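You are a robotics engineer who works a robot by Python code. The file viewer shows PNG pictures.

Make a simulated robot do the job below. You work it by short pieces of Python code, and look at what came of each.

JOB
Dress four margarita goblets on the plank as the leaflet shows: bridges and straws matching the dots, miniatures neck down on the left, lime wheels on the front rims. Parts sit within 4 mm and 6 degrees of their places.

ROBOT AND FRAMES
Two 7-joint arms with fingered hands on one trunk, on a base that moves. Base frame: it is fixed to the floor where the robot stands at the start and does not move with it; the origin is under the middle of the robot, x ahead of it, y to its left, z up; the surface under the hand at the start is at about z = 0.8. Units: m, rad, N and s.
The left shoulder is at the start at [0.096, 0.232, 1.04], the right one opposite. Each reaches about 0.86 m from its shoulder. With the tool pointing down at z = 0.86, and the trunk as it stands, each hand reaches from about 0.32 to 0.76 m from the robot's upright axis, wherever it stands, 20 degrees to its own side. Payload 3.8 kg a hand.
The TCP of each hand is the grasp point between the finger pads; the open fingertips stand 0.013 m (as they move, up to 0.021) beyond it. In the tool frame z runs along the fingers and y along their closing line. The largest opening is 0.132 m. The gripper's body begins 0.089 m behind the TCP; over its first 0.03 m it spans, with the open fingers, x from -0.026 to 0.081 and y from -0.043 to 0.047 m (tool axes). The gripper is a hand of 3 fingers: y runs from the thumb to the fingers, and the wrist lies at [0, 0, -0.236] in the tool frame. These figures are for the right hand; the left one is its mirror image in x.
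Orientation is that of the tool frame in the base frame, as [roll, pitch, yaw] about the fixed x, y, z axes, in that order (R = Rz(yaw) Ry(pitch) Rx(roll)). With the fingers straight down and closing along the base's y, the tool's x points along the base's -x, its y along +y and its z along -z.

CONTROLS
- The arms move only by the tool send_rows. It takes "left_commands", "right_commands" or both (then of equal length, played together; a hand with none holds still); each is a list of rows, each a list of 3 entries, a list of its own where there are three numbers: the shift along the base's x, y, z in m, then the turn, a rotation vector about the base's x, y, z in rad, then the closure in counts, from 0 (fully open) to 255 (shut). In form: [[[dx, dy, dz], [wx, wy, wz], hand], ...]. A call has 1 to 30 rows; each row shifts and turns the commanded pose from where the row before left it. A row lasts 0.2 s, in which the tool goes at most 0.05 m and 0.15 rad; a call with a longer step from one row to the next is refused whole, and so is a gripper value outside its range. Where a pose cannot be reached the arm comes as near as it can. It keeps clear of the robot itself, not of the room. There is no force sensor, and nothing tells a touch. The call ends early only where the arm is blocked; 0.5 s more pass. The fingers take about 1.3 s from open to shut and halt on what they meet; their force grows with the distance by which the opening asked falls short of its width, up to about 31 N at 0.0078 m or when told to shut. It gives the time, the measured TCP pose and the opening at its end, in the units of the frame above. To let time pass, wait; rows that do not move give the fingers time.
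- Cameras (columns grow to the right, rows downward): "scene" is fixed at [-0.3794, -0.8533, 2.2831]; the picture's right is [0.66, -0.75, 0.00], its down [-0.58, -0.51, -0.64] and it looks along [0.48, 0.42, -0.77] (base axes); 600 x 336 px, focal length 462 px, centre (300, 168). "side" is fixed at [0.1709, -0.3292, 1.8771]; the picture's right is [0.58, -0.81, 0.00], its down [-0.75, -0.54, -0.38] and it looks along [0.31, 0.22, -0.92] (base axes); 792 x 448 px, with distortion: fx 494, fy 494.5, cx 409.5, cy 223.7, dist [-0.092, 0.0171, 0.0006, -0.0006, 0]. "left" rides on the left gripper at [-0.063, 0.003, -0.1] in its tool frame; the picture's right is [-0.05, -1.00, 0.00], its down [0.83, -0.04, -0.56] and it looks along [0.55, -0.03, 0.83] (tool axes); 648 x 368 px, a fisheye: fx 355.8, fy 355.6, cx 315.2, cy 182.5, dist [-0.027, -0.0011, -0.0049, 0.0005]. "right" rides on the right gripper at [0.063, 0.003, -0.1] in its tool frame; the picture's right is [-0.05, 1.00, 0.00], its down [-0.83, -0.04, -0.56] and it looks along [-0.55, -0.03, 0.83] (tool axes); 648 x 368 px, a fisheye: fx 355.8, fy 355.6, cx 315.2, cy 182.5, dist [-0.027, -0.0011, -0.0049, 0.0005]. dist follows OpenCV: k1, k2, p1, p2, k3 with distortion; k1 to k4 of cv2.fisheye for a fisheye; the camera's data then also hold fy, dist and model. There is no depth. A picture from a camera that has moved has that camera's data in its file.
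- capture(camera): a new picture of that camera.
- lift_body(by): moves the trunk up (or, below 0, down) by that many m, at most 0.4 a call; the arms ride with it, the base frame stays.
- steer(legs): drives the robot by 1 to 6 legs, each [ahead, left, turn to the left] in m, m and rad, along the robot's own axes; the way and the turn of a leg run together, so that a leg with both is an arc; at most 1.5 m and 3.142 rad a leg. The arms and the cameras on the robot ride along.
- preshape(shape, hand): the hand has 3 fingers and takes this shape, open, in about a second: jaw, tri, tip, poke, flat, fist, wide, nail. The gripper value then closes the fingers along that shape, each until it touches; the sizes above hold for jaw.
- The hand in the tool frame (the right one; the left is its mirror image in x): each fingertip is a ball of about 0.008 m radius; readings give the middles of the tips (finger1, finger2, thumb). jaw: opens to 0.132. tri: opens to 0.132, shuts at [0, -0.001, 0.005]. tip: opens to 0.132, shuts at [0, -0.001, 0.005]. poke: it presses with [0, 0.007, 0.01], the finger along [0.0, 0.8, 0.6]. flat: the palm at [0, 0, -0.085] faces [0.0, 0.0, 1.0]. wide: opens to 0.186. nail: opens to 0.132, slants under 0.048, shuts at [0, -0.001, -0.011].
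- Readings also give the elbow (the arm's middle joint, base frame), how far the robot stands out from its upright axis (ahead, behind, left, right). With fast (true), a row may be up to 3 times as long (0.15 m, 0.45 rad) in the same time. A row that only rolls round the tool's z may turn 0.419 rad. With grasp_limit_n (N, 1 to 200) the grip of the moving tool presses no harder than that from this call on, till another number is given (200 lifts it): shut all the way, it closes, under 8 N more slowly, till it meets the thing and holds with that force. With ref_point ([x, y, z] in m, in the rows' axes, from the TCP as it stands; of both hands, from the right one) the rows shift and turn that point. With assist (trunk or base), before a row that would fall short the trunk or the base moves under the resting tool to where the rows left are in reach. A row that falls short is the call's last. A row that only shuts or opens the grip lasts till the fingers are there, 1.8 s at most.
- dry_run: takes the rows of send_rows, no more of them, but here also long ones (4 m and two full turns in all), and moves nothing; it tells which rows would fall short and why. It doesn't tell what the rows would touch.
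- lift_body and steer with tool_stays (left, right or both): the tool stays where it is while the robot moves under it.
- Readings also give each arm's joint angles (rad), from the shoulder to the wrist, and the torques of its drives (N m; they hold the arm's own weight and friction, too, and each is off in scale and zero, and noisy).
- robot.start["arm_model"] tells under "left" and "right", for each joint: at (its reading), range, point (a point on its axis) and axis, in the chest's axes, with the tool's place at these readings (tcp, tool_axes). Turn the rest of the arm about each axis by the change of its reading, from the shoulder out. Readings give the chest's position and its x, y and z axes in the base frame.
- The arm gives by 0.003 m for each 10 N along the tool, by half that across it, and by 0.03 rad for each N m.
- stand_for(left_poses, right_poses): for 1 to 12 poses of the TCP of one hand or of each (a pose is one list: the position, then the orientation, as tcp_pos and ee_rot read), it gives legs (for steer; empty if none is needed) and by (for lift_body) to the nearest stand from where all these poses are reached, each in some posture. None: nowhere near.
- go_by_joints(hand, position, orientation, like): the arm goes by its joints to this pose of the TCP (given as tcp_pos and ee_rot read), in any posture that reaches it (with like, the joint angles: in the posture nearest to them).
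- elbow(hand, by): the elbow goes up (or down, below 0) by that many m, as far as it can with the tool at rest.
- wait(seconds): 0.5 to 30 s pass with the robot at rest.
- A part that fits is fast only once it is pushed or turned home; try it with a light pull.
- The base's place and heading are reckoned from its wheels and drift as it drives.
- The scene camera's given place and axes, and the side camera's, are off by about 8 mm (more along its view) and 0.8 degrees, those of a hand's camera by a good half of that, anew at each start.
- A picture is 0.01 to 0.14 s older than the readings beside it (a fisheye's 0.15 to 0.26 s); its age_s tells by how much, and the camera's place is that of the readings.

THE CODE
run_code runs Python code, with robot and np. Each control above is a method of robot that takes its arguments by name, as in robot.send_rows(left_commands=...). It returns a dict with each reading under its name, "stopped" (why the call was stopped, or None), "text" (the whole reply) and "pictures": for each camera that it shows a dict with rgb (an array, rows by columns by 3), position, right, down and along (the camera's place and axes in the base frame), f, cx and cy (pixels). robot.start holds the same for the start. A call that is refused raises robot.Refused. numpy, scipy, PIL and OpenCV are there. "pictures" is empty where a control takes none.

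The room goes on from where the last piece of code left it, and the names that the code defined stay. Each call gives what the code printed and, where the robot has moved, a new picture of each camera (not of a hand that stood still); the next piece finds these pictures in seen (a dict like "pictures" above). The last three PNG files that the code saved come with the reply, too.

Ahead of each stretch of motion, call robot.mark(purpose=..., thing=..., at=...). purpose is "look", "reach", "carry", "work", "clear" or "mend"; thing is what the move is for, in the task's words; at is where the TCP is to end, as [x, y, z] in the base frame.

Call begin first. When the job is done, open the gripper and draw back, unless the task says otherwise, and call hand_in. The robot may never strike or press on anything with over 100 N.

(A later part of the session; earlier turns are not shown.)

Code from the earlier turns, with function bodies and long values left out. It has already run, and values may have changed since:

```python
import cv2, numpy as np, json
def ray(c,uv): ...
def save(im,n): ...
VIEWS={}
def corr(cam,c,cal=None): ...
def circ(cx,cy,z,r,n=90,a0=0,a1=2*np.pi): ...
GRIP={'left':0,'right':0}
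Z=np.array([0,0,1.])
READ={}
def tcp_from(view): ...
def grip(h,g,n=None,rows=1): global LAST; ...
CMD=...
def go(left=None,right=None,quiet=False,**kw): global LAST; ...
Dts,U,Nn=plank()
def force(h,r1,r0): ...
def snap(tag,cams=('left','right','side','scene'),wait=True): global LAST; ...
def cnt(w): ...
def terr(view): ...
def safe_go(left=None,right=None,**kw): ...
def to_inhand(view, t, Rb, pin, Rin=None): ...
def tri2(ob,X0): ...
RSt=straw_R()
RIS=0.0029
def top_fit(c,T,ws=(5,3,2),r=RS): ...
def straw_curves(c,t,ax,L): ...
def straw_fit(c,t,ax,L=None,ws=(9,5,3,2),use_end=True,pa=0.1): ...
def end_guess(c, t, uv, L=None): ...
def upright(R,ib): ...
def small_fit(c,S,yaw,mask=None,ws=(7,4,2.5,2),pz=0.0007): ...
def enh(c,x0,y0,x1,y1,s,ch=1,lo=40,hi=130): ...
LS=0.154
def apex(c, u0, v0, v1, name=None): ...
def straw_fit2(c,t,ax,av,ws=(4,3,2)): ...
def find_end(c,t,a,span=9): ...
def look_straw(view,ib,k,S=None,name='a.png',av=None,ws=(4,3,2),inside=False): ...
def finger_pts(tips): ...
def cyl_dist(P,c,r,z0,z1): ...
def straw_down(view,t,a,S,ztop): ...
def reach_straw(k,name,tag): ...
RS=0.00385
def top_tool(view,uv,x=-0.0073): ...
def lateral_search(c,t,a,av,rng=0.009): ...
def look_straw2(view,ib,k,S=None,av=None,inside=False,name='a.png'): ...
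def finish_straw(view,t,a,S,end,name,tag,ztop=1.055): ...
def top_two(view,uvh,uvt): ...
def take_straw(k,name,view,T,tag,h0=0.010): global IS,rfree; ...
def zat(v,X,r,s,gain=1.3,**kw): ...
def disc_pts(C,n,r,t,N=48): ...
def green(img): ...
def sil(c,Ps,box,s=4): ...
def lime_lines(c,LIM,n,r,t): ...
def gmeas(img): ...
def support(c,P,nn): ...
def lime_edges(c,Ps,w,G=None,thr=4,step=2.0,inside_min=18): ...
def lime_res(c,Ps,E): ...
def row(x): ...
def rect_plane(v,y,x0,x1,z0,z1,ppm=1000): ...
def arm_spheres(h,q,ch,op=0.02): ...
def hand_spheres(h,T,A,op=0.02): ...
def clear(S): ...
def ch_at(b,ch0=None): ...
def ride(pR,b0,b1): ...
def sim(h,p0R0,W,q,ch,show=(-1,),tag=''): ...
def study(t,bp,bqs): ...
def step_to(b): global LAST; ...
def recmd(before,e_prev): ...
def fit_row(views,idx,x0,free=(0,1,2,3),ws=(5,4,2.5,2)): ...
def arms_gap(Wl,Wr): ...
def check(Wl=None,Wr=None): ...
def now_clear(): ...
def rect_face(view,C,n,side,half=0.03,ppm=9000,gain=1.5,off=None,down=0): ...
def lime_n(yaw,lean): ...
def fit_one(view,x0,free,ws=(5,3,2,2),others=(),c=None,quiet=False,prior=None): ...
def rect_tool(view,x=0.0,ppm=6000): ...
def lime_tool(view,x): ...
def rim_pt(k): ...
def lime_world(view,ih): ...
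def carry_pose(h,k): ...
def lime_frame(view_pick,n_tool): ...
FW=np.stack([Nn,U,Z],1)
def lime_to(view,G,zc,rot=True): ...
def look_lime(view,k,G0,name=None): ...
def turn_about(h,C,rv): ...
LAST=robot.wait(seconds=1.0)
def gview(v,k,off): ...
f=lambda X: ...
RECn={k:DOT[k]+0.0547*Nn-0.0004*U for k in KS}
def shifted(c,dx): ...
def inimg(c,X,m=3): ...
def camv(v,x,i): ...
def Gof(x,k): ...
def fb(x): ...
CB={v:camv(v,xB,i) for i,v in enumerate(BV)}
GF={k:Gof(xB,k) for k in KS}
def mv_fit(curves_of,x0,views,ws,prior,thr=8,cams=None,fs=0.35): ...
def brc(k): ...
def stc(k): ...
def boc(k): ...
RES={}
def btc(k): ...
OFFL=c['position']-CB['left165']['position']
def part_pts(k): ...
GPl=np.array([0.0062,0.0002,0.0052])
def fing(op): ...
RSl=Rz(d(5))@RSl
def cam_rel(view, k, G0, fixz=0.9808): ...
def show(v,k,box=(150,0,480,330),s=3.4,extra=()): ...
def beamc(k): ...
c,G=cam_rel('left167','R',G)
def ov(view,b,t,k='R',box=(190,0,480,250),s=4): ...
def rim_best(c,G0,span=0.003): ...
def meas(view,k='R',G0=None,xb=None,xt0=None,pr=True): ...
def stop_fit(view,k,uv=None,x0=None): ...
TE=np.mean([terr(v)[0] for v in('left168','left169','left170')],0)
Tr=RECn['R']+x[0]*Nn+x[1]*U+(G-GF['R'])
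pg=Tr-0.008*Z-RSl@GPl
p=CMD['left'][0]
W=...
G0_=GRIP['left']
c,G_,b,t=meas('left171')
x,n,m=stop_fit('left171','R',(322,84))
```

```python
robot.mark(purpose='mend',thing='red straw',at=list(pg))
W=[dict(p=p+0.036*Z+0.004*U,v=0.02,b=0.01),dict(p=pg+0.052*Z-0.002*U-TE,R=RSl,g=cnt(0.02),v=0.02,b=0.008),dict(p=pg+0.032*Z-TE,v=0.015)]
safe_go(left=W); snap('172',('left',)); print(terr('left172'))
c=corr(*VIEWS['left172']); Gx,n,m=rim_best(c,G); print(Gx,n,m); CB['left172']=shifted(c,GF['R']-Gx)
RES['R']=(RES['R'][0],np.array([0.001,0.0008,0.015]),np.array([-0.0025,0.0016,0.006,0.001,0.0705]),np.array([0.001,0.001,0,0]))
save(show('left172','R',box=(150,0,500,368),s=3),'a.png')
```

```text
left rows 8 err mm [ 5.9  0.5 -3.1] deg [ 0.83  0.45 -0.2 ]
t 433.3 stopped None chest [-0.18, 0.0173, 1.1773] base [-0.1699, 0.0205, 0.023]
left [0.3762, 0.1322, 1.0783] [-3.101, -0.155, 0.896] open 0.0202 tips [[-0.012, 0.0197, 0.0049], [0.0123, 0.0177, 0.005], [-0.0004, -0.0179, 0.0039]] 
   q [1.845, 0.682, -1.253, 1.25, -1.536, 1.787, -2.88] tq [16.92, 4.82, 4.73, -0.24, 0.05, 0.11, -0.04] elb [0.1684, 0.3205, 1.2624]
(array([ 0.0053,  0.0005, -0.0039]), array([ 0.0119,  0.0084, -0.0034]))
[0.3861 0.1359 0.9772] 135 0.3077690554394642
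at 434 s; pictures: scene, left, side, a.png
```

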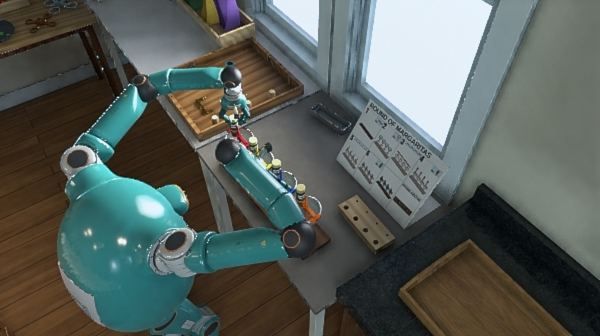

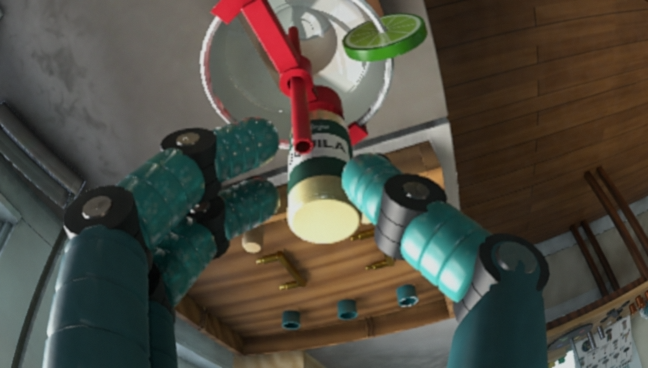

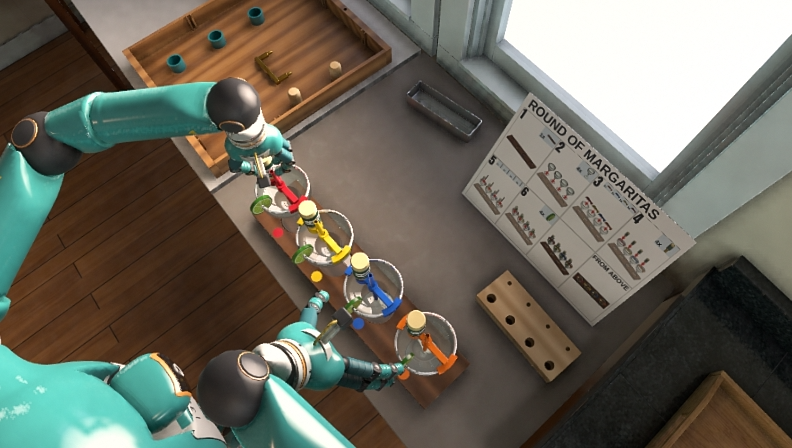

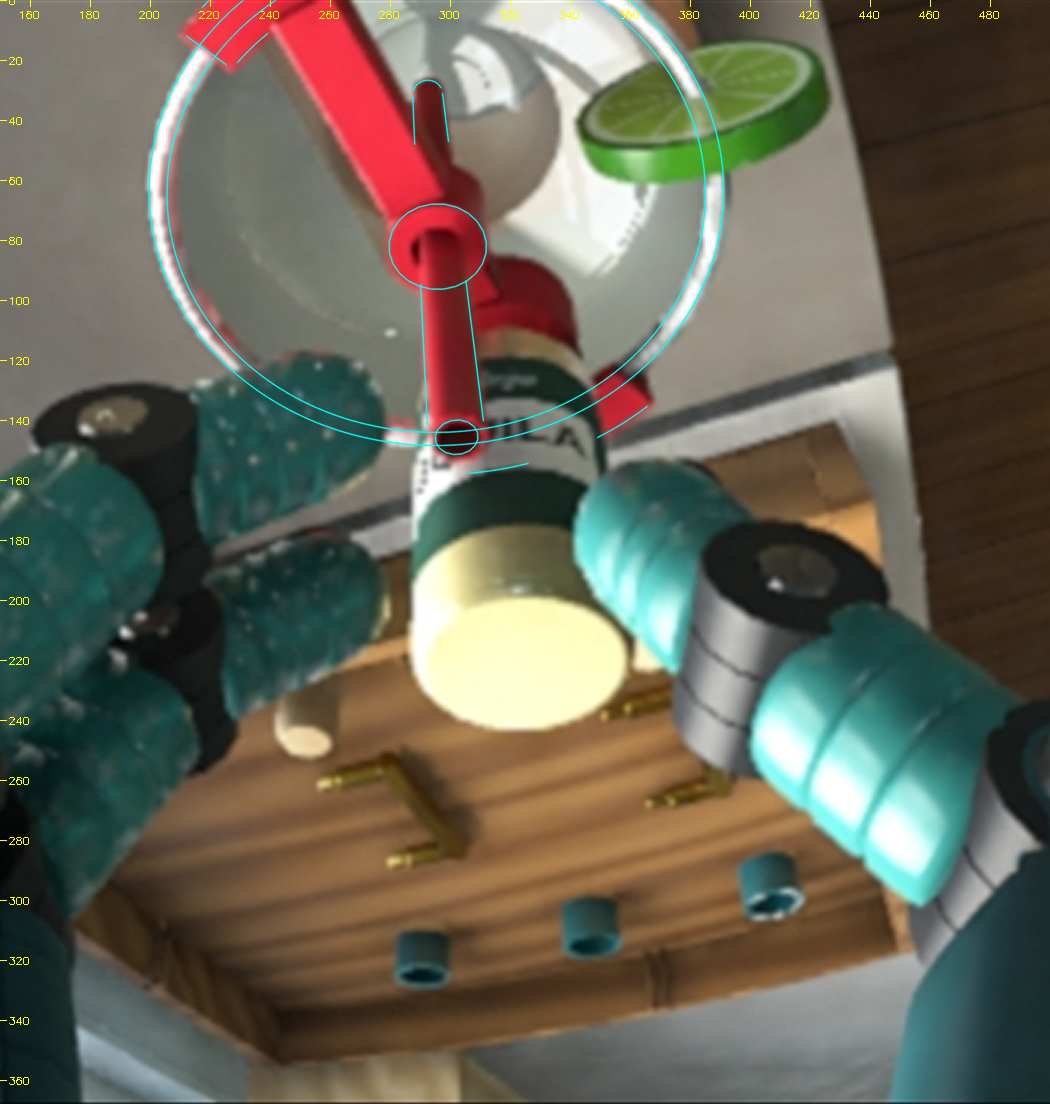

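```python
SH={}
def meas2(view,k,G0,xs=None,xb=None,fit_bridge=True,pr=True):
    c=corr(*VIEWS[view]); Gx,n,m=rim_best(c,G0); SH[view]=GF[k]-Gx; CB[view]=shifted(c,SH[view])
    if pr: print(view,'rim',np.round(Gx,4),n,round(m,2))
    xs=RES[k][2] if xs is None else xs
    s=mv_fit(stc(k),xs,[view],(3,2,1.5),np.array([0.01,0.01,0.01,0.01,0.0005]))
    b=mv_fit(brc(k),RES[k][1] if xb is None else xb,[view],(3,2,1.5),np.array([0.01,0.01,0.1]))
    if pr: print('straw',np.round(1000*s[0],1),s[1:],'\nbridge',np.round(1000*b[0],1),b[1:])
    return s[0],b[0]
def toolP(view):
    p,R=tcp_from(view); return p+SH[view],R
def spt(k,x,below=0.008):
    t=RECn[k]+x[0]*Nn+x[1]*U; t[2]=GF[k][2]+x[4]; b=RECn[k]+x[2]*Nn+x[3]*U; b[2]=t[2]-LS; a=(t-b)/np.linalg.norm(t-b); return t-below*a,a
xs,xb=meas2('left172','R',G)
pP,RP_=toolP('left172'); gp,a=spt('R',xs); print('grip pt in tool',np.round(1000*RP_.T@(gp-pP),1))
def bottle_gap(pP,R,op,k,xo=None):
    F=fing(op); F[:,0]*=-1; Pw=F[:,:3]@R.T+pP; xo=RES[k][3] if xo is None else xo
    cb=RECn[k]+xo[0]*Nn+(0.0289+xo[1])*U
    dd=cyl_dist(Pw,cb,0.016,1.0,1.0685)-F[:,3]; i=np.argmin(dd); return round(1000*dd[i],1),np.round(F[i],3),[round(1000*dd[j*21:(j+1)*21].min(),1) for j in range(3)]
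for op in(0.02,0.014,0.002):
    print(op,bottle_gap(gp-RP_@GPl,RP_,op,'R'))
```

```text
left172 rim [0.3861 0.1359 0.9772] 135 0.31
straw [-2.4  2.1  5.6  0.7 70.5] (63, np.float64(0.20816429561484492)) 
bridge [ 0.9  1.4 21.6] (44, np.float64(0.24760401321668818))
grip pt in tool [ 4.   3.4 38.7]
0.02 (np.float64(9.8), array([-0.   , -0.019,  0.004,  0.008]), [np.float64(28.1), np.float64(10.4), np.float64(9.8)])
0.014 (np.float64(8.1), array([0.012, 0.015, 0.005, 0.008]), [np.float64(26.6), np.float64(8.1), np.float64(9.1)])
0.002 (np.float64(3.7), array([0.012, 0.009, 0.005, 0.008]), [np.float64(24.0), np.float64(3.7), np.float64(8.5)])
at 434 s; pictures: none, as the robot has not moved
```

```python
xd=np.array([0.0013,0.0008,0.0013,0.0008,0.0705]); gd,_=spt('R',xd,0.007)
pn,Rn=to_inhand('left172',gd-SH['left172'],None,GPl); print(pn-CMD['left'][0])
r0=LAST
go(left=[dict(p=pn+0.012*Z,v=0.014,b=0.004),dict(p=pn,v=0.008)]); snap('173',('left',)); print(force('left',LAST,r0))
xs,xb=meas2('left173','R',G,xs,xb)
pP,RP_=toolP('left173'); gp,a=spt('R',xs); print('grip pt in tool',np.round(1000*RP_.T@(gp-pP),1),'wanted pt',np.round(1000*RP_.T@(gd-pP),1),bottle_gap(pP,RP_,0.002,'R'))
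RES['R']=(RES['R'][0],xb,xs,RES['R'][3]); save(show('left173','R',box=(180,0,450,270),s=4),'a.png')
```

```text
[ 0.0063 -0.0008 -0.0326]
left rows 4 err mm [ 5.5  0.9 -2.7] deg [ 0.67  0.43 -0.1 ]
t 434.8 stopped None chest [-0.1802, 0.0173, 1.1773] base [-0.17, 0.0205, 0.023]
left [0.3821, 0.1318, 1.0461] [-3.103, -0.153, 0.898] open 0.0209 tips [[-0.012, 0.0181, 0.0057], [0.012, 0.018, 0.0063], [0.0001, -0.0195, 0.0037]] 
   q [1.798, 0.663, -1.274, 1.243, -1.567, 1.737, -2.882] tq [17.22, 5.23, 4.79, 0.32, -0.08, 0.13, -0.07] elb [0.1725, 0.3196, 1.2483]
[ 0.1 -0.  -0.6]
left173 rim [0.3865 0.1344 0.9799] 129 0.3
straw [-2.1  1.3  6.3  0.5 70.6] (61, np.float64(0.17971616839980098)) 
bridge [ 1.9  1.7 13. ] (35, np.float64(0.28901088421944887))
grip pt in tool [ 3.9 -3.7  4. ] wanted pt [ 5.  -0.9  3.2] (np.float64(5.8), array([0.012, 0.009, 0.005, 0.008]), [np.float64(24.3), np.float64(5.8), np.float64(7.0)])
at 435 s; pictures: scene, left, side, a.png
```

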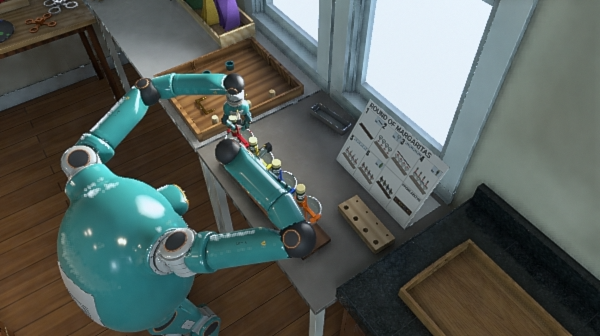

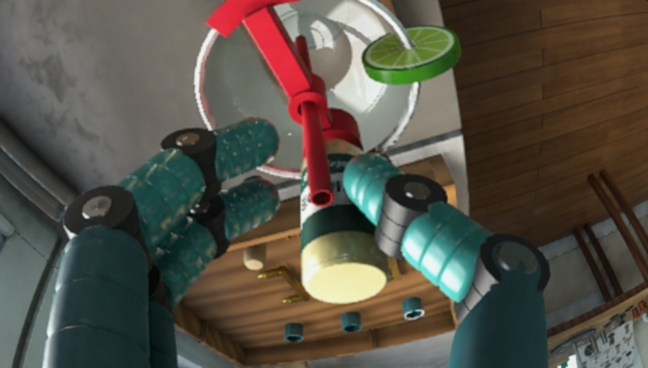

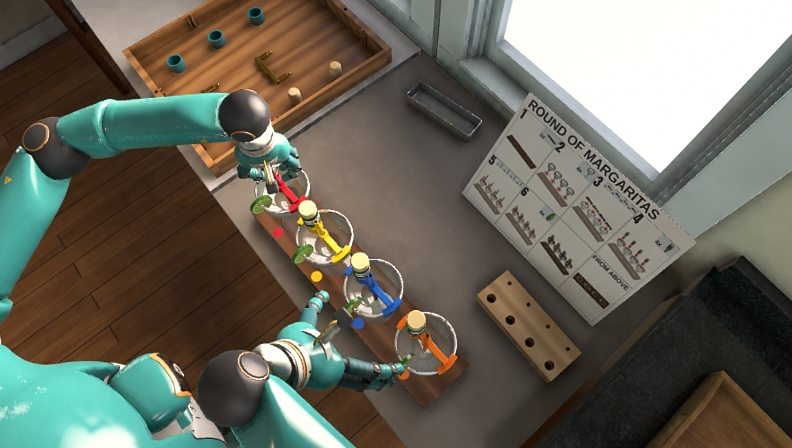

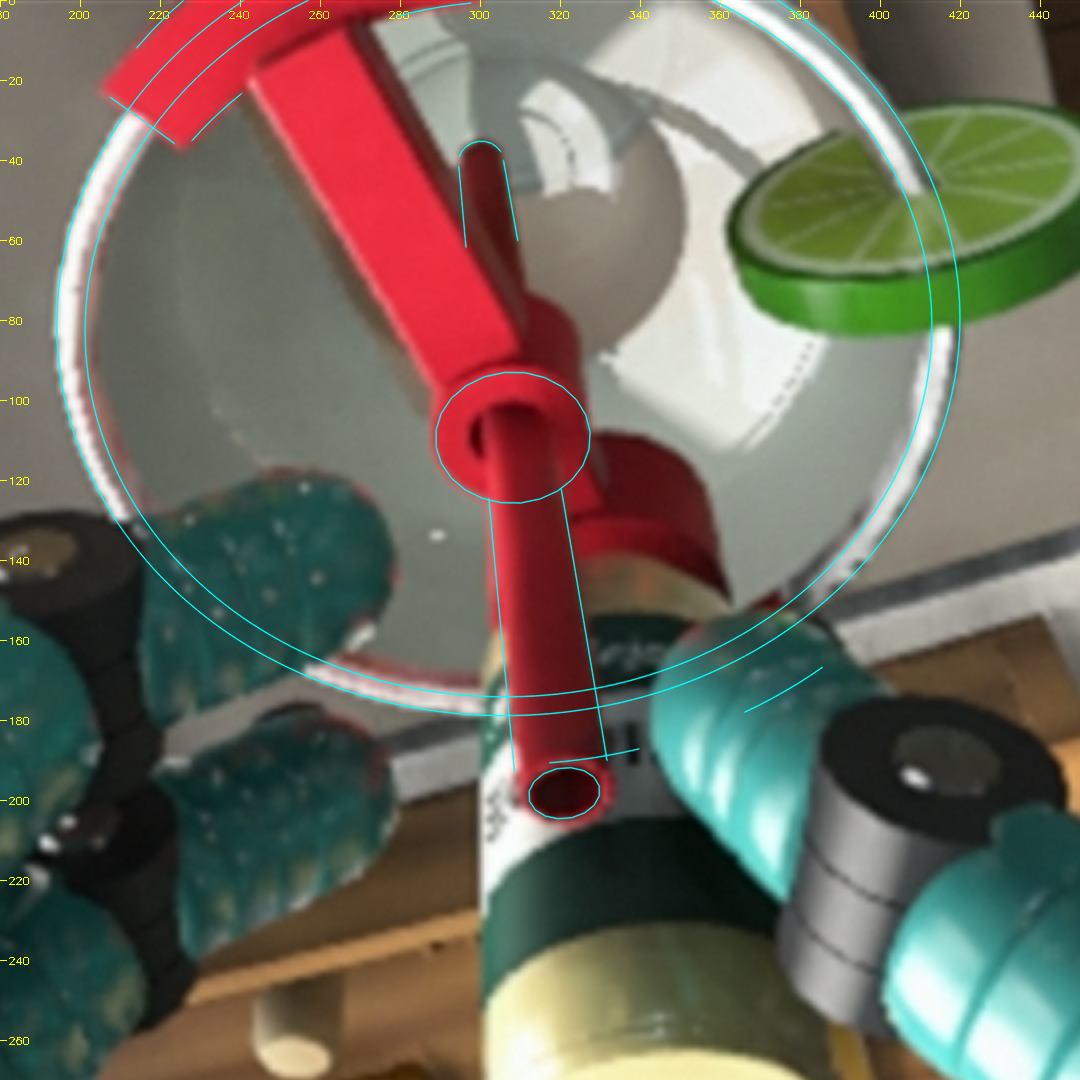

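```python
r0=LAST
grip('left',255,2); snap('174',('left',)); print(force('left',LAST,r0),LAST['left_fingertips'])
def meas3(view,k,G0,starts,xb):
    c=corr(*VIEWS[view]); Gx,n,m=rim_best(c,G0); SH[view]=GF[k]-Gx; CB[view]=shifted(c,SH[view]); print(view,'rim',np.round(Gx,4),n,round(m,2))
    S_=[mv_fit(stc(k),np.array(x_),[view],(4,2,1.5),np.array([0.01,0.01,0.01,0.01,0.001])) for x_ in starts]
    s=max(S_,key=lambda s:s[1]-40*s[2]); b=mv_fit(brc(k),xb,[view],(3,2,1.5),np.array([0.01,0.01,0.1]))
    print('straw',np.round(1000*s[0],1),s[1:],'\nbridge',np.round(1000*b[0],1),b[1:]); RES[k]=(RES[k][0],b[0],s[0],RES[k][3])
    return s[0],b[0]
st=[[a_,u_,0.0015+(0.0015-a_)*1.3,0.001,0.0705] for a_ in(-0.001,0.0005,0.002,0.0035) for u_ in(-0.001,0.0005,0.002)]
xs,xb=meas3('left174','R',G,st,xb)
save(show('left174','R',box=(180,0,450,270),s=4),'a.png')
```

```text
t 436.6 stopped None chest [-0.1802, 0.0174, 1.1773] base [-0.17, 0.0205, 0.023]
left [0.3822, 0.1319, 1.0464] [-3.104, -0.153, 0.897] open 0.0023 tips [[-0.0118, 0.0065, 0.0036], [0.0125, 0.0067, 0.0059], [0.0004, -0.0114, 0.0036]] 
   q [1.798, 0.665, -1.274, 1.243, -1.567, 1.737, -2.882] tq [16.98, 4.68, 5.14, 0.21, -0.03, 0.14, -0.14] elb [0.1725, 0.3196, 1.2483]
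[-0.1  0.1  1.1] [[-0.0118, 0.0065, 0.0036], [0.0117, 0.0076, 0.0061], [0.0004, -0.0114, 0.0036]]
left174 rim [0.3874 0.1346 0.9785] 125 0.4
straw [ 0.2  1.7  2.3  0.5 70.6] (53, np.float64(0.15450465203110525)) 
bridge [ 1.2  1.4 20.3] (43, np.float64(0.31267746290698184))
at 437 s; pictures: scene, left, side, a.png
```

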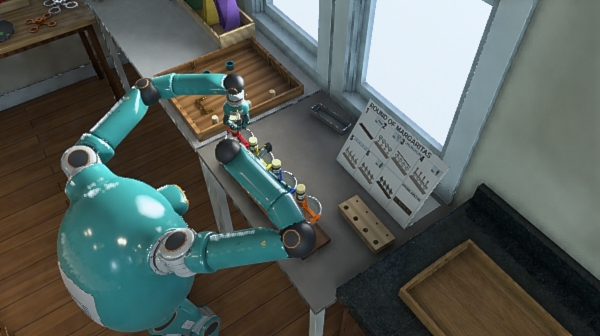

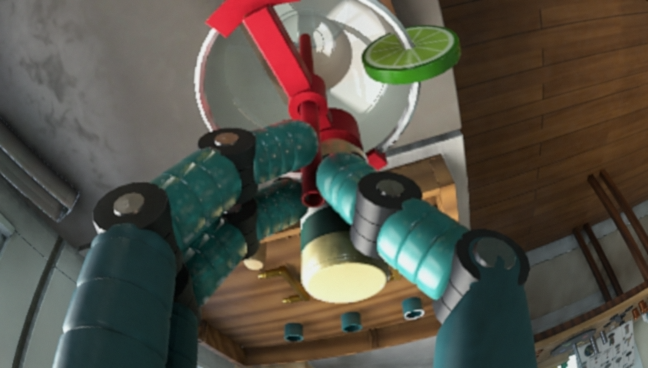

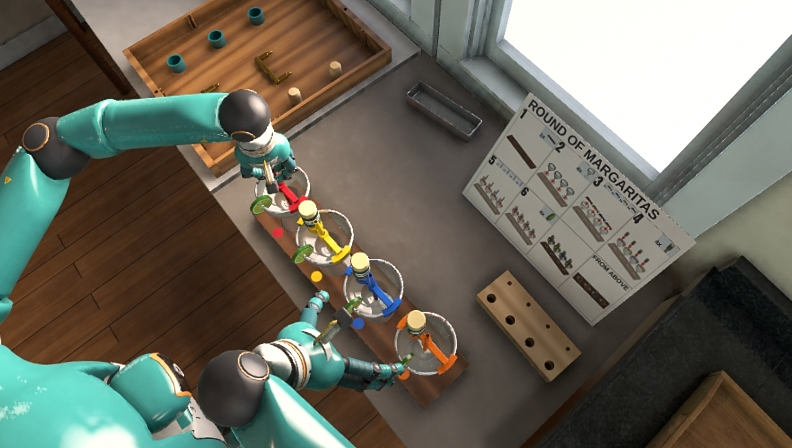

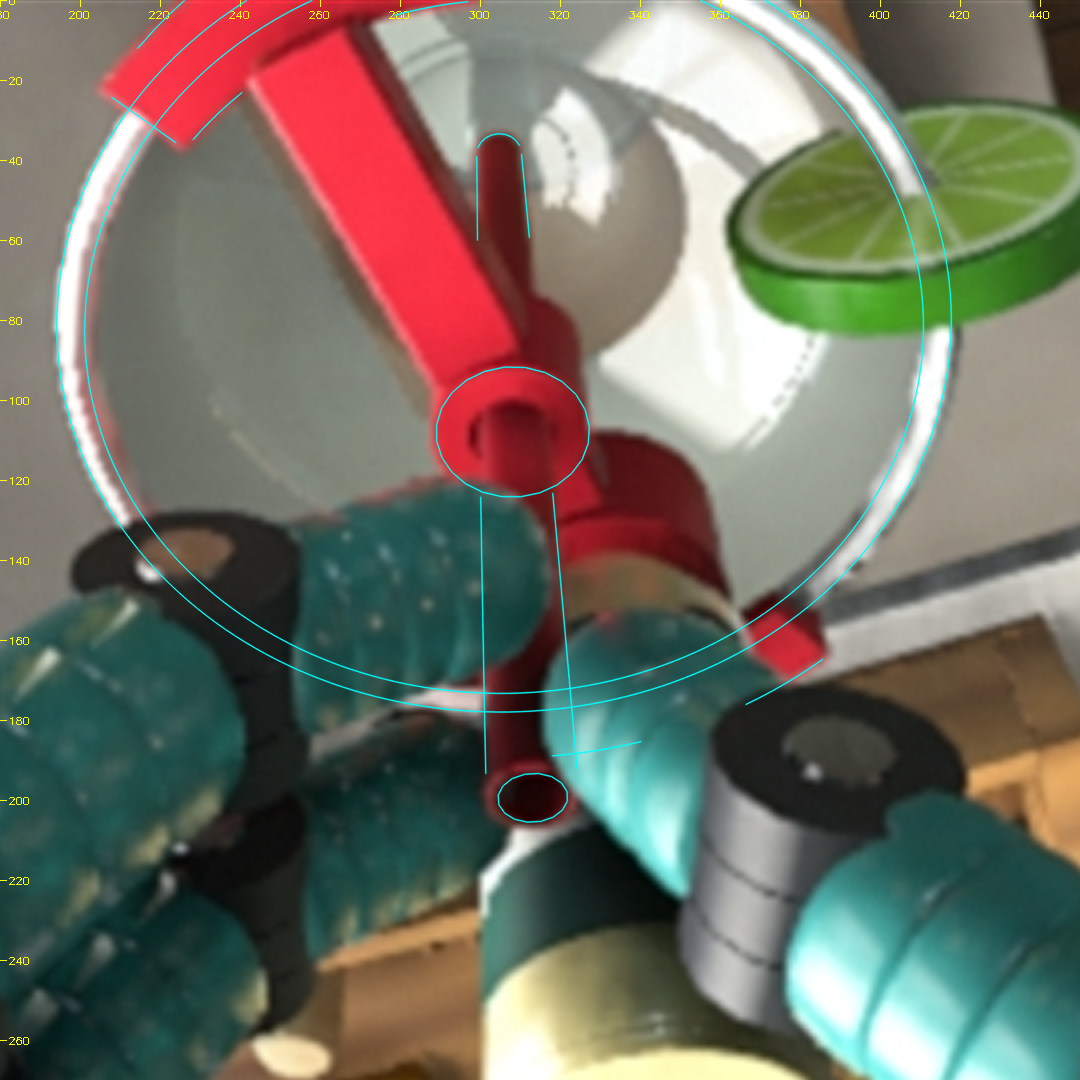

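```python
robot.mark(purpose='clear',thing='red straw',at=list(np.array(LAST['left_tcp_pos'])+0.045*Z))
grip('left',cnt(0.02)); snap('175',('left',))
st=[[a_,u_,0.0023,0.0005,0.0705] for a_ in(-0.002,0,0.002) for u_ in(-0.001,0.001,0.003)]
xs,xb=meas3('left175','R',G,st,xb)
save(show('left175','R',box=(180,0,450,270),s=4),'a.png')
```

```text
t 438.4 stopped None chest [-0.1802, 0.0174, 1.1773] base [-0.17, 0.0205, 0.023]
left [0.3821, 0.1319, 1.0464] [-3.104, -0.153, 0.897] open 0.0196 tips [[-0.0118, 0.0184, 0.0045], [0.0118, 0.0176, 0.0053], [-0.0002, -0.0189, 0.0045]] 
   q [1.798, 0.665, -1.274, 1.243, -1.567, 1.737, -2.882] tq [17.39, 5.0, 4.99, -0.32, 0.0, 0.11, -0.19] elb [0.1725, 0.3196, 1.2483]
left175 rim [0.3865 0.1344 0.9799] 126 0.27
straw [ 1.6 -0.3  2.5  0.2 70.4] (67, np.float64(0.19734057227024318)) 
bridge [ 2.   1.7 13.9] (37, np.float64(0.24684121241877555))
at 439 s; pictures: scene, left, side, a.png
```

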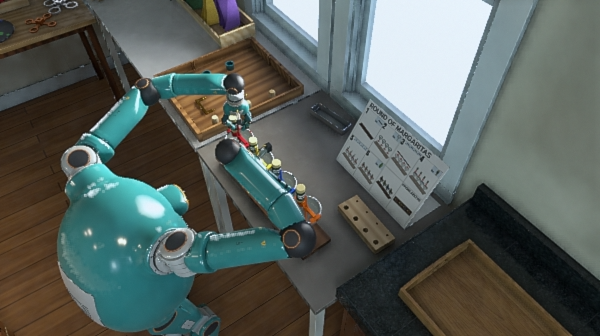

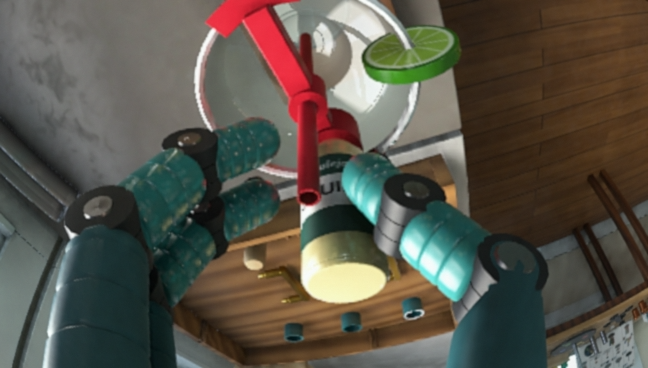

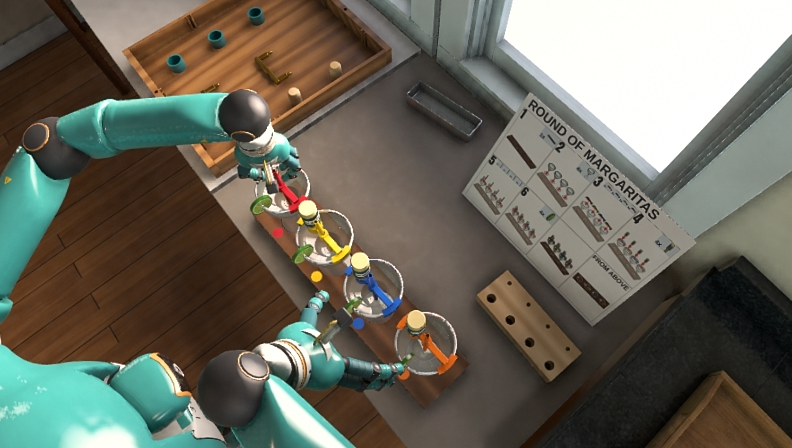

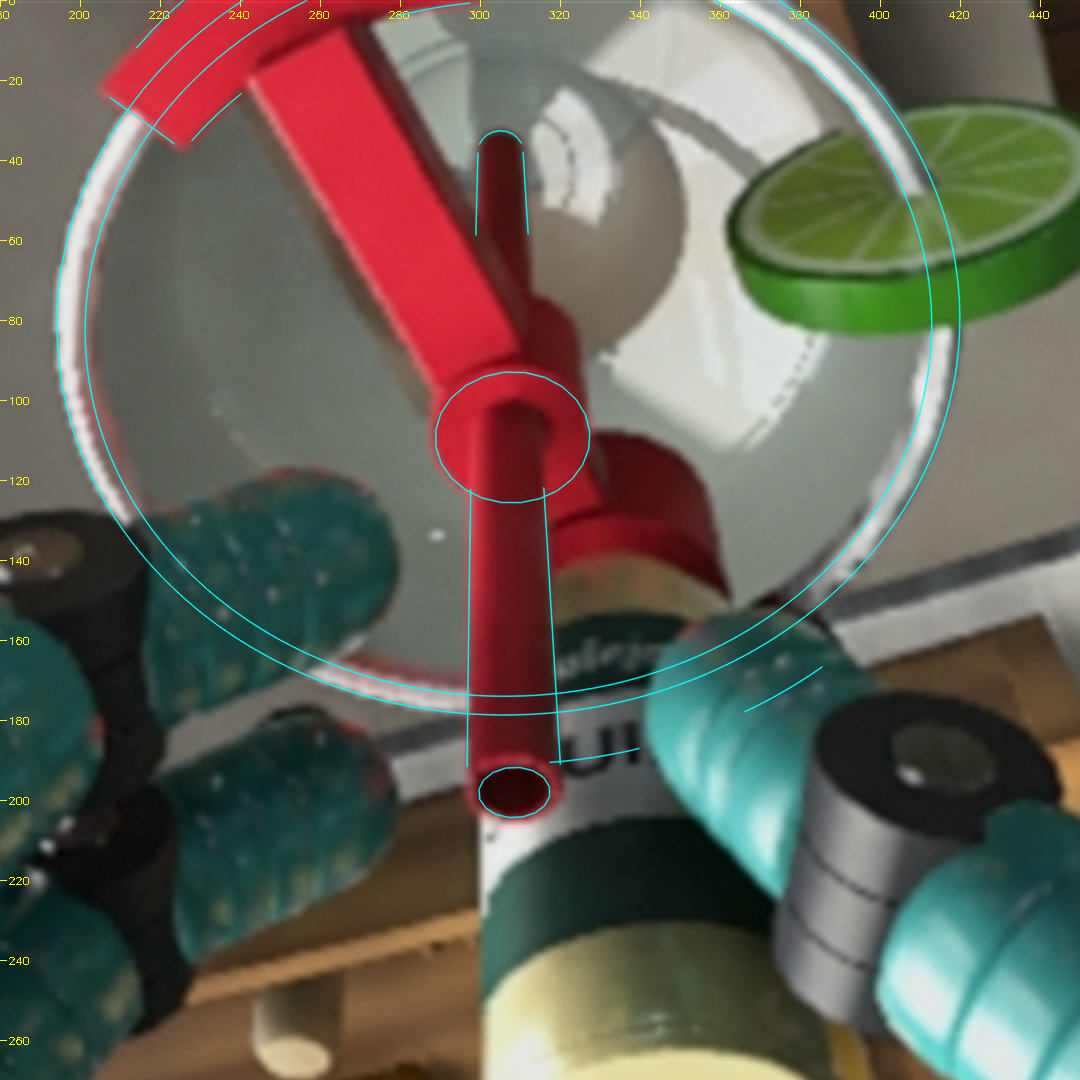

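```python
TE=np.mean([terr(v)[0] for v in('left173','left174','left175')],0); OF=-np.mean([SH[v] for v in('left173','left174','left175')],0); print(TE,OF)
xdY=np.array([-0.0012,0.0003,-0.0012,0.0003,0.0705]); gdY,_=spt('Y',xdY,0.007)
pgY=gdY+OF-RSl@GPl
p=CMD['left'][0]
WY=[dict(p=p+0.05*Z-0.004*U,v=0.02,b=0.012),dict(p=pgY-TE+0.052*Z-0.004*U,v=0.04,b=0.012),dict(p=pgY-TE+0.03*Z-0.001*U,v=0.015)]
check(WY,None)
for op in(0.02,0.014,0.002): print(op,bottle_gap(gdY-RSl@GPl,RSl,op,'Y'))
print(RES['Y'])
```

```text
[ 0.0074 -0.0004 -0.003 ] [-0.0028 -0.0034 -0.0012]
 left 8 err 0.0001 q [ 1.95  0.36 -1.25  1.06 -1.51  1.79 -2.72] elb [0.17 0.21 1.27] q2max 0.69 q4 1.05..1.28 q6max 1.82 {'bot': (0.013, 0), 'straw': (0.001, 0), 'gob': (0.063, 0), 'leaf': (0.395, 7)}
gap between arms (np.float64(0.083), 6)
every row is in reach
left fingertips at the last pose, as now bent (base frame): [[0.358, -0.026, 1.07], [0.372, -0.008, 1.074], [0.336, 0.005, 1.074]]
0.02 (np.float64(6.3), array([-0.   , -0.019,  0.004,  0.008]), [np.float64(27.8), np.float64(11.9), np.float64(6.3)])
0.014 (np.float64(5.8), array([-0.   , -0.016,  0.004,  0.008]), [np.float64(26.1), np.float64(9.3), np.float64(5.8)])
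0.002 (np.float64(4.4), array([0.012, 0.009, 0.005, 0.008]), [np.float64(23.0), np.float64(4.4), np.float64(5.9)])
(array([-0.0019,  0.0003,  0.1512]), array([-0.002 ,  0.0013, -0.0004]), array([-0.0038,  0.0038,  0.0008, -0.0019,  0.0705]), array([-0.0027, -0.0017, -0.0036, -0.0488]))
at 439 s; pictures: scene, side
```

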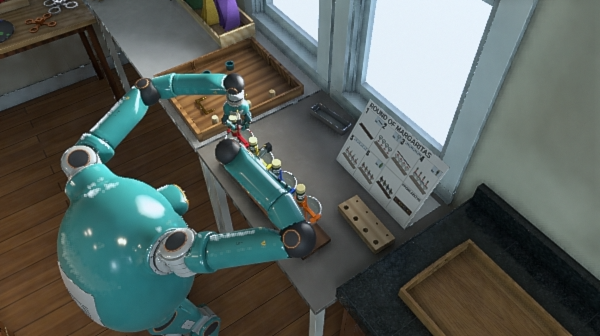

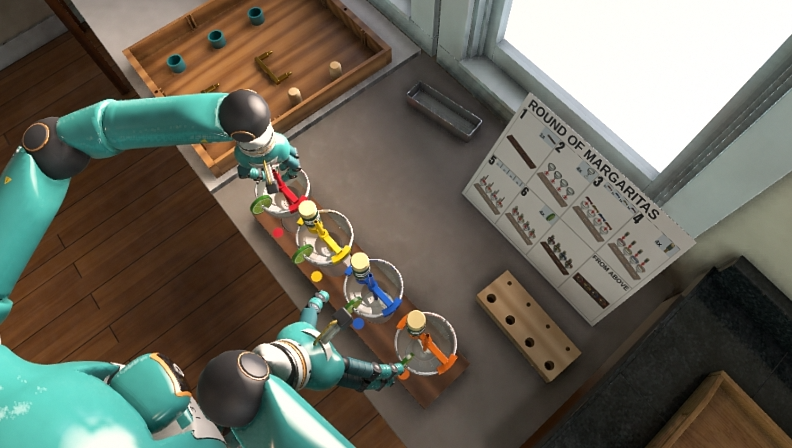

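```python
robot.mark(purpose='mend',thing='yellow straw',at=list(pgY))
WY=[dict(p=p+0.055*Z-0.004*U,v=0.018,b=0.012),dict(p=pgY-TE+0.056*Z-0.004*U,v=0.035,b=0.012),dict(p=pgY-TE+0.03*Z-0.001*U,v=0.013)]
safe_go(left=WY); snap('176',('left',)); print(terr('left176'))
GY=GF['Y']+OF
xsY,xbY=meas3('left176','Y',GY,[RES['Y'][2]],RES['Y'][1])
pP,RP_=toolP('left176'); gp,a=spt('Y',xsY); print('grip pt in tool',np.round(1000*RP_.T@(gp-pP),1),'wanted pt',np.round(1000*RP_.T@(gdY-pP),1))
save(show('left176','Y',box=(180,0,450,270),s=4),'a.png')
```

```text
left rows 10 err mm [5.6 0.1 0.2] deg [ 0.64  0.38 -0.17]
t 441.1 stopped None chest [-0.1802, 0.0174, 1.1773] base [-0.17, 0.0205, 0.023]
left [0.35, -0.0076, 1.0804] [-3.104, -0.153, 0.897] open 0.0201 tips [[-0.0118, 0.0184, 0.0045], [0.0118, 0.0176, 0.0053], [-0.0002, -0.0189, 0.0045]] 
   q [1.951, 0.339, -1.26, 1.011, -1.52, 1.796, -2.754] tq [16.6, 5.94, 4.15, 0.43, -0.11, -0.03, -0.16] elb [0.1694, 0.206, 1.2656]
(array([ 0.0072,  0.0023, -0.0012]), array([ 0.0104,  0.0102, -0.0021]))
left176 rim [0.3548 0.0001 0.9792] 146 0.3
straw [-5.2  3.2  0.6 -1.3 70.5] (58, np.float64(0.1443158863101665)) 
bridge [ -1.8   1.6 -10. ] (34, np.float64(0.263133095831476))
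grip pt in tool [ 1.6 -3.3 38. ] wanted pt [ 1.1  1.1 36.8]
at 442 s; pictures: scene, left, side, a.png
```

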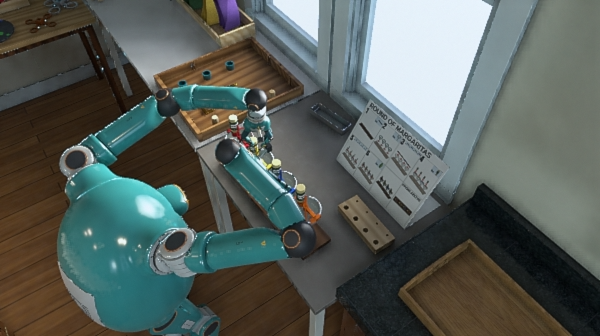

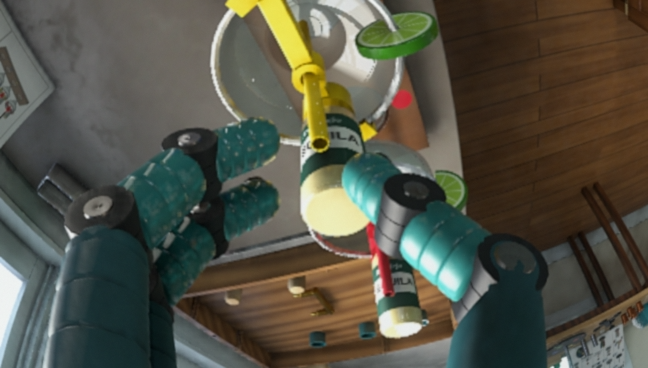

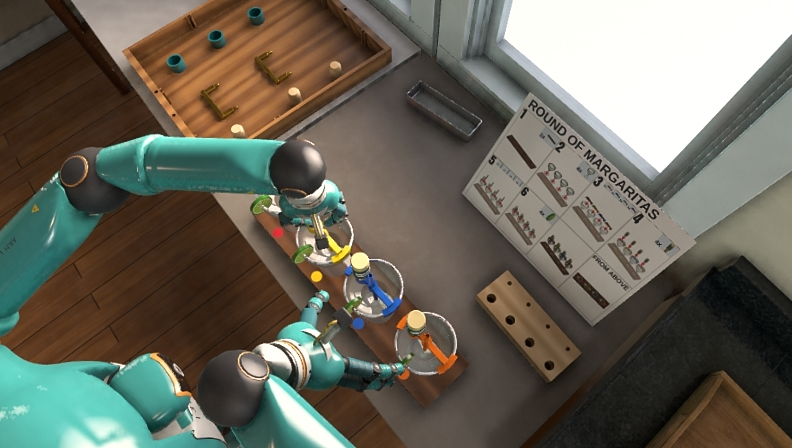

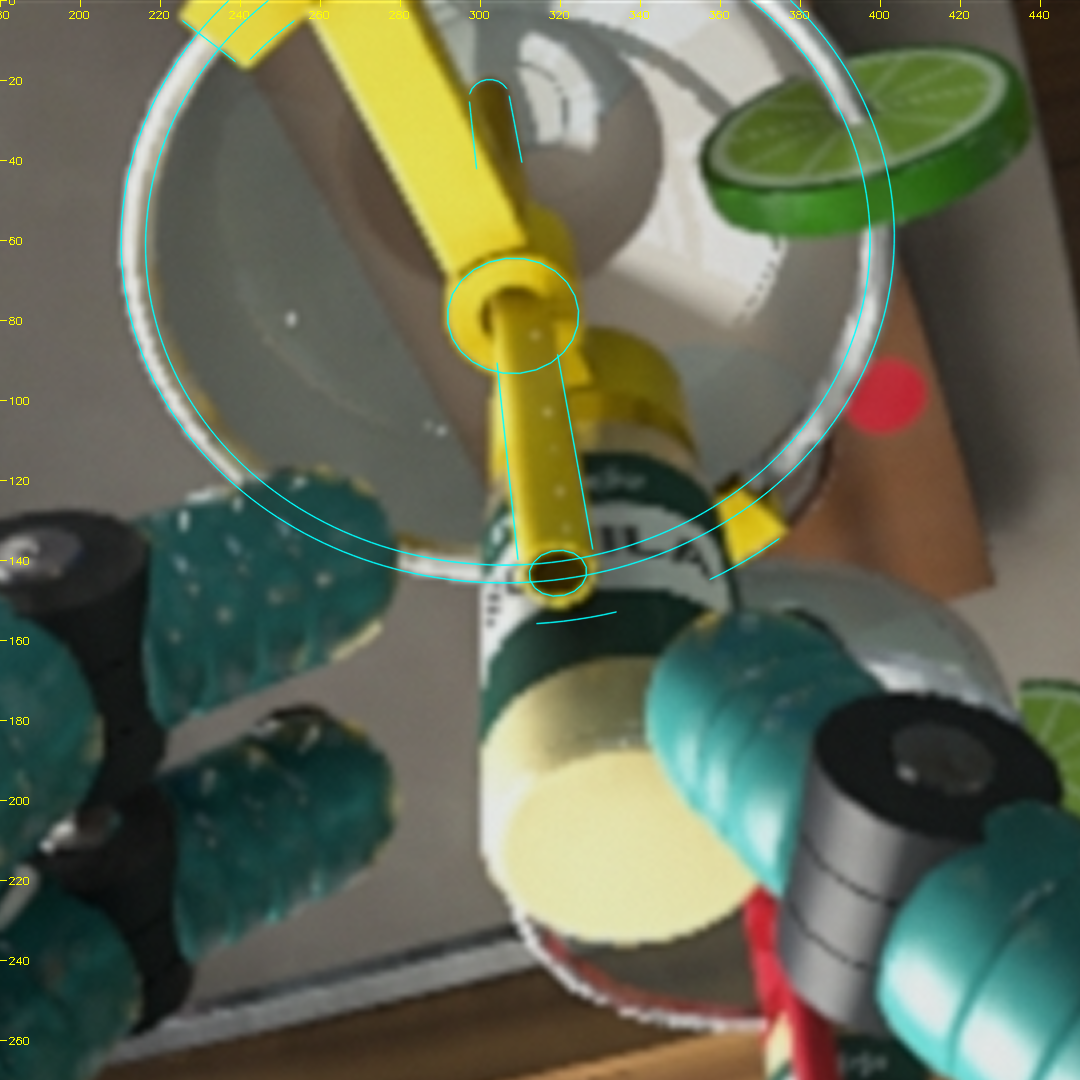

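```python
xdY=np.array([-0.0014,0.0005,-0.0014,0.0005,0.0705]); gdY,_=spt('Y',xdY,0.007)
pn,Rn=to_inhand('left176',gdY-SH['left176'],None,GPl); print(pn-CMD['left'][0])
r0=LAST
go(left=[dict(p=pn+0.012*Z,v=0.014,b=0.004),dict(p=pn,v=0.008)]); snap('177',('left',)); print(force('left',LAST,r0))
xsY,xbY=meas3('left177','Y',GY,[xsY],xbY)
pP,RP_=toolP('left177'); gp,a=spt('Y',xsY); print('grip pt in tool',np.round(1000*RP_.T@(gp-pP),1),'wanted pt',np.round(1000*RP_.T@(gdY-pP),1),bottle_gap(pP,RP_,0.002,'Y'))
save(show('left177','Y',box=(180,0,450,270),s=4),'a.png')
```

```text
[-0.0006  0.0002 -0.032 ]
left rows 4 err mm [ 6.1  1.2 -3.1] deg [ 0.71  0.47 -0.04]
t 442.7 stopped None chest [-0.1802, 0.0174, 1.1773] base [-0.17, 0.0205, 0.023]
left [0.3499, -0.0063, 1.0451] [-3.102, -0.153, 0.899] open 0.0201 tips [[-0.0118, 0.0184, 0.0045], [0.0118, 0.0176, 0.0053], [-0.0002, -0.0189, 0.0045]] 
   q [1.899, 0.34, -1.283, 1.056, -1.545, 1.747, -2.728] tq [16.85, 5.26, 4.55, 0.48, -0.04, 0.12, -0.09] elb [0.175, 0.2104, 1.2512]
[0.3 0.3 0.1]
left177 rim [0.3531 0.0002 0.9787] 145 0.33
straw [-8.2 -5.8 -0.3 -3.8 79.9] (56, np.float64(0.20312133396563484)) 
bridge [ -1.8   2.4 -13.5] (43, np.float64(0.26256742119667986))
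grip pt in tool [-1.  -3.8 -6.2] wanted pt [ 6.1 -0.5  3.2] (np.float64(4.4), array([0.012, 0.009, 0.005, 0.008]), [np.float64(22.7), np.float64(4.4), np.float64(5.4)])
at 443 s; pictures: scene, left, side, a.png
```

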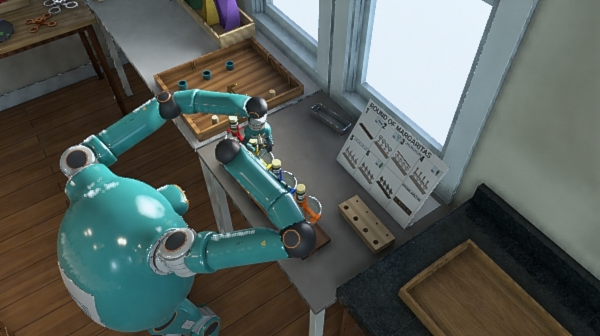

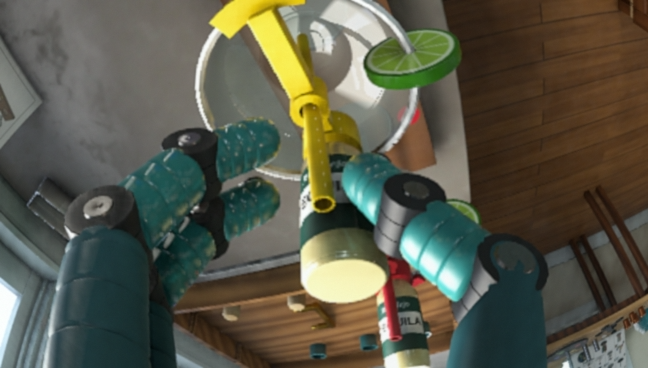

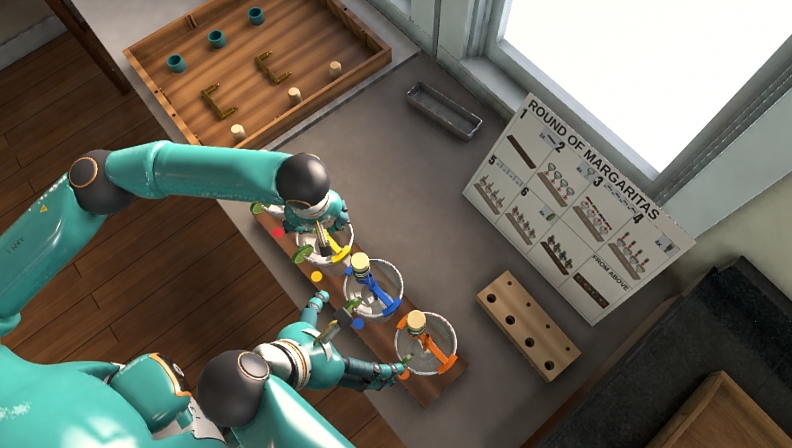

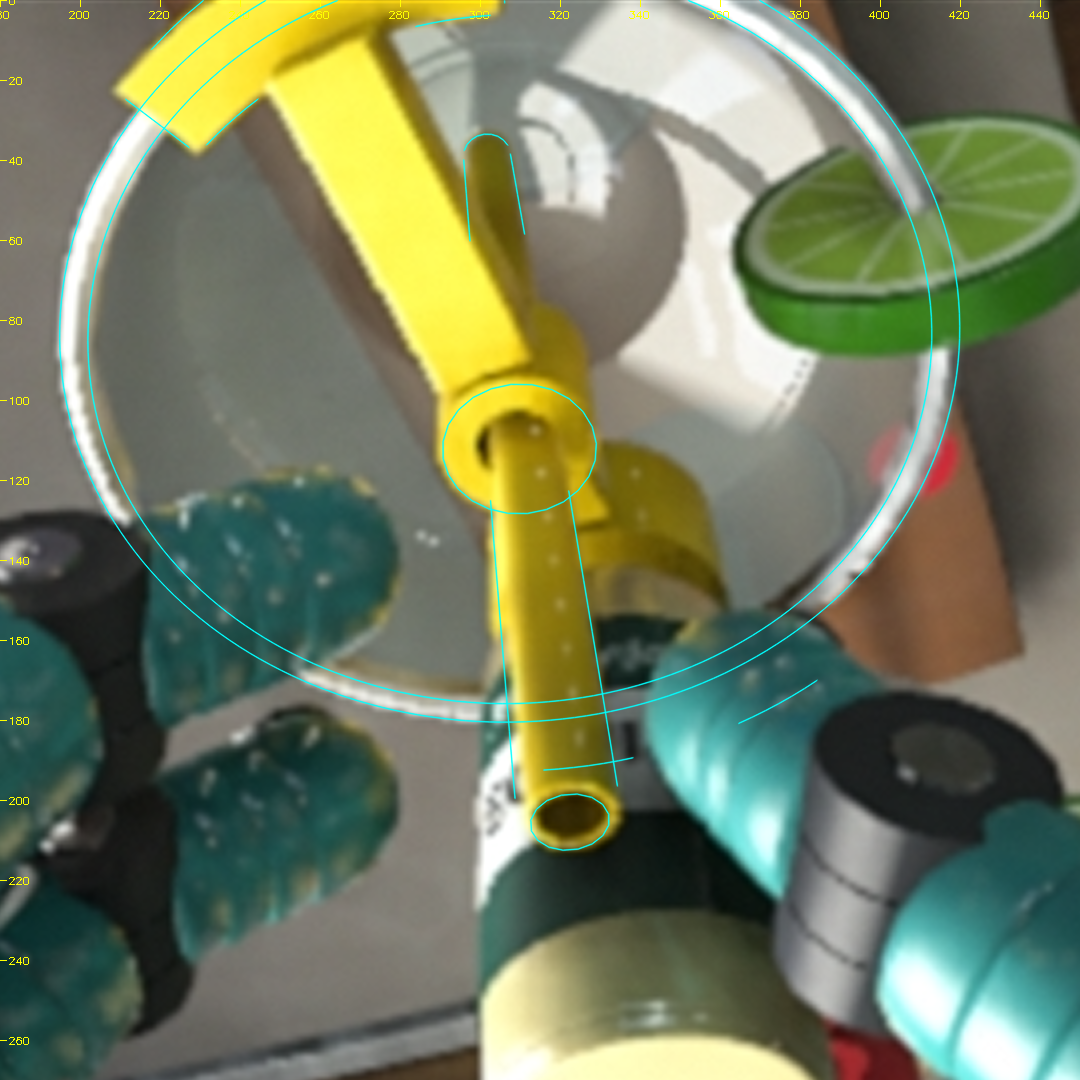

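```python
def meas3(view,k,G0,starts,xb,H=0.0705):
    c=corr(*VIEWS[view]); Gx,n,m=rim_best(c,G0); SH[view]=GF[k]-Gx; CB[view]=shifted(c,SH[view]); print(view,'rim',np.round(Gx,4),n,round(m,2))
    f4=lambda c,x:stc(k)(c,np.r_[x,H])
    S_=[mv_fit(f4,np.array(x_[:4]),[view],(4,2,1.5),np.array([0.01,0.01,0.01,0.01])) for x_ in starts]
    s=max(S_,key=lambda s:s[1]-40*s[2]); b=mv_fit(brc(k),xb,[view],(3,2,1.5),np.array([0.01,0.01,0.1]))
    print('straw',np.round(1000*s[0],1),s[1:],'\nbridge',np.round(1000*b[0],1),b[1:]); RES[k]=(RES[k][0],b[0],np.r_[s[0],H],RES[k][3])
    return np.r_[s[0],H],b[0]
xsY,xbY=meas3('left177','Y',GY,[[-0.0052,u_,0.0006,-0.0013] for u_ in(0.002,0.003,0.004)],xbY)
pP,RP_=toolP('left177'); gp,a=spt('Y',xsY); gt=1000*RP_.T@(gp-pP); print('grip pt in tool',np.round(gt,1))
assert 3.5<gt[0]<8 and -6<gt[1]<3
r0=LAST
grip('left',255,2); snap('178',('left',)); print(force('left',LAST,r0),LAST['left_fingertips'])
st=[[a_,u_,-0.002+(-0.002-a_)*1.3,0.0] for a_ in(-0.004,-0.0025,-0.001,0.0005) for u_ in(-0.0005,0.001,0.0025)]
xsY,xbY=meas3('left178','Y',GY,st,xbY)
save(show('left178','Y',box=(180,0,450,270),s=4),'a.png')
```

```text
left177 rim [0.3531 0.0002 0.9787] 145 0.33
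straw [-5.1  2.7  0.9 -0.9] (58, np.float64(0.2008731331040666)) 
bridge [ -1.8   2.4 -13.6] (43, np.float64(0.26561577949297094))
grip pt in tool [ 6.2 -4.4  4.4]
t 444.5 stopped None chest [-0.1802, 0.0174, 1.1773] base [-0.17, 0.0205, 0.023]
left [0.3499, -0.0063, 1.0448] [-3.103, -0.151, 0.896] open 0.0001 tips [[-0.012, 0.0059, 0.0052], [0.0109, 0.0091, 0.0051], [-0.0004, -0.008, 0.0039]] 
   q [1.897, 0.34, -1.283, 1.056, -1.545, 1.747, -2.728] tq [16.54, 5.62, 4.18, 0.33, -0.12, 0.03, -0.08] elb [0.1732, 0.2139, 1.2523]
[-0.2 -0.2  0.5] [[-0.0122, 0.0048, 0.0052], [0.0121, 0.0071, 0.0049], [-0.0005, -0.0075, 0.0043]]
left178 rim [ 0.3545 -0.0016  0.9799] 126 0.33
straw [-3.2  1.5 -0.7 -5.6] (46, np.float64(0.2206879592308831)) 
bridge [-2.1  2.6 -6.4] (44, np.float64(0.23263226674440646))
at 445 s; pictures: scene, left, side, a.png
```

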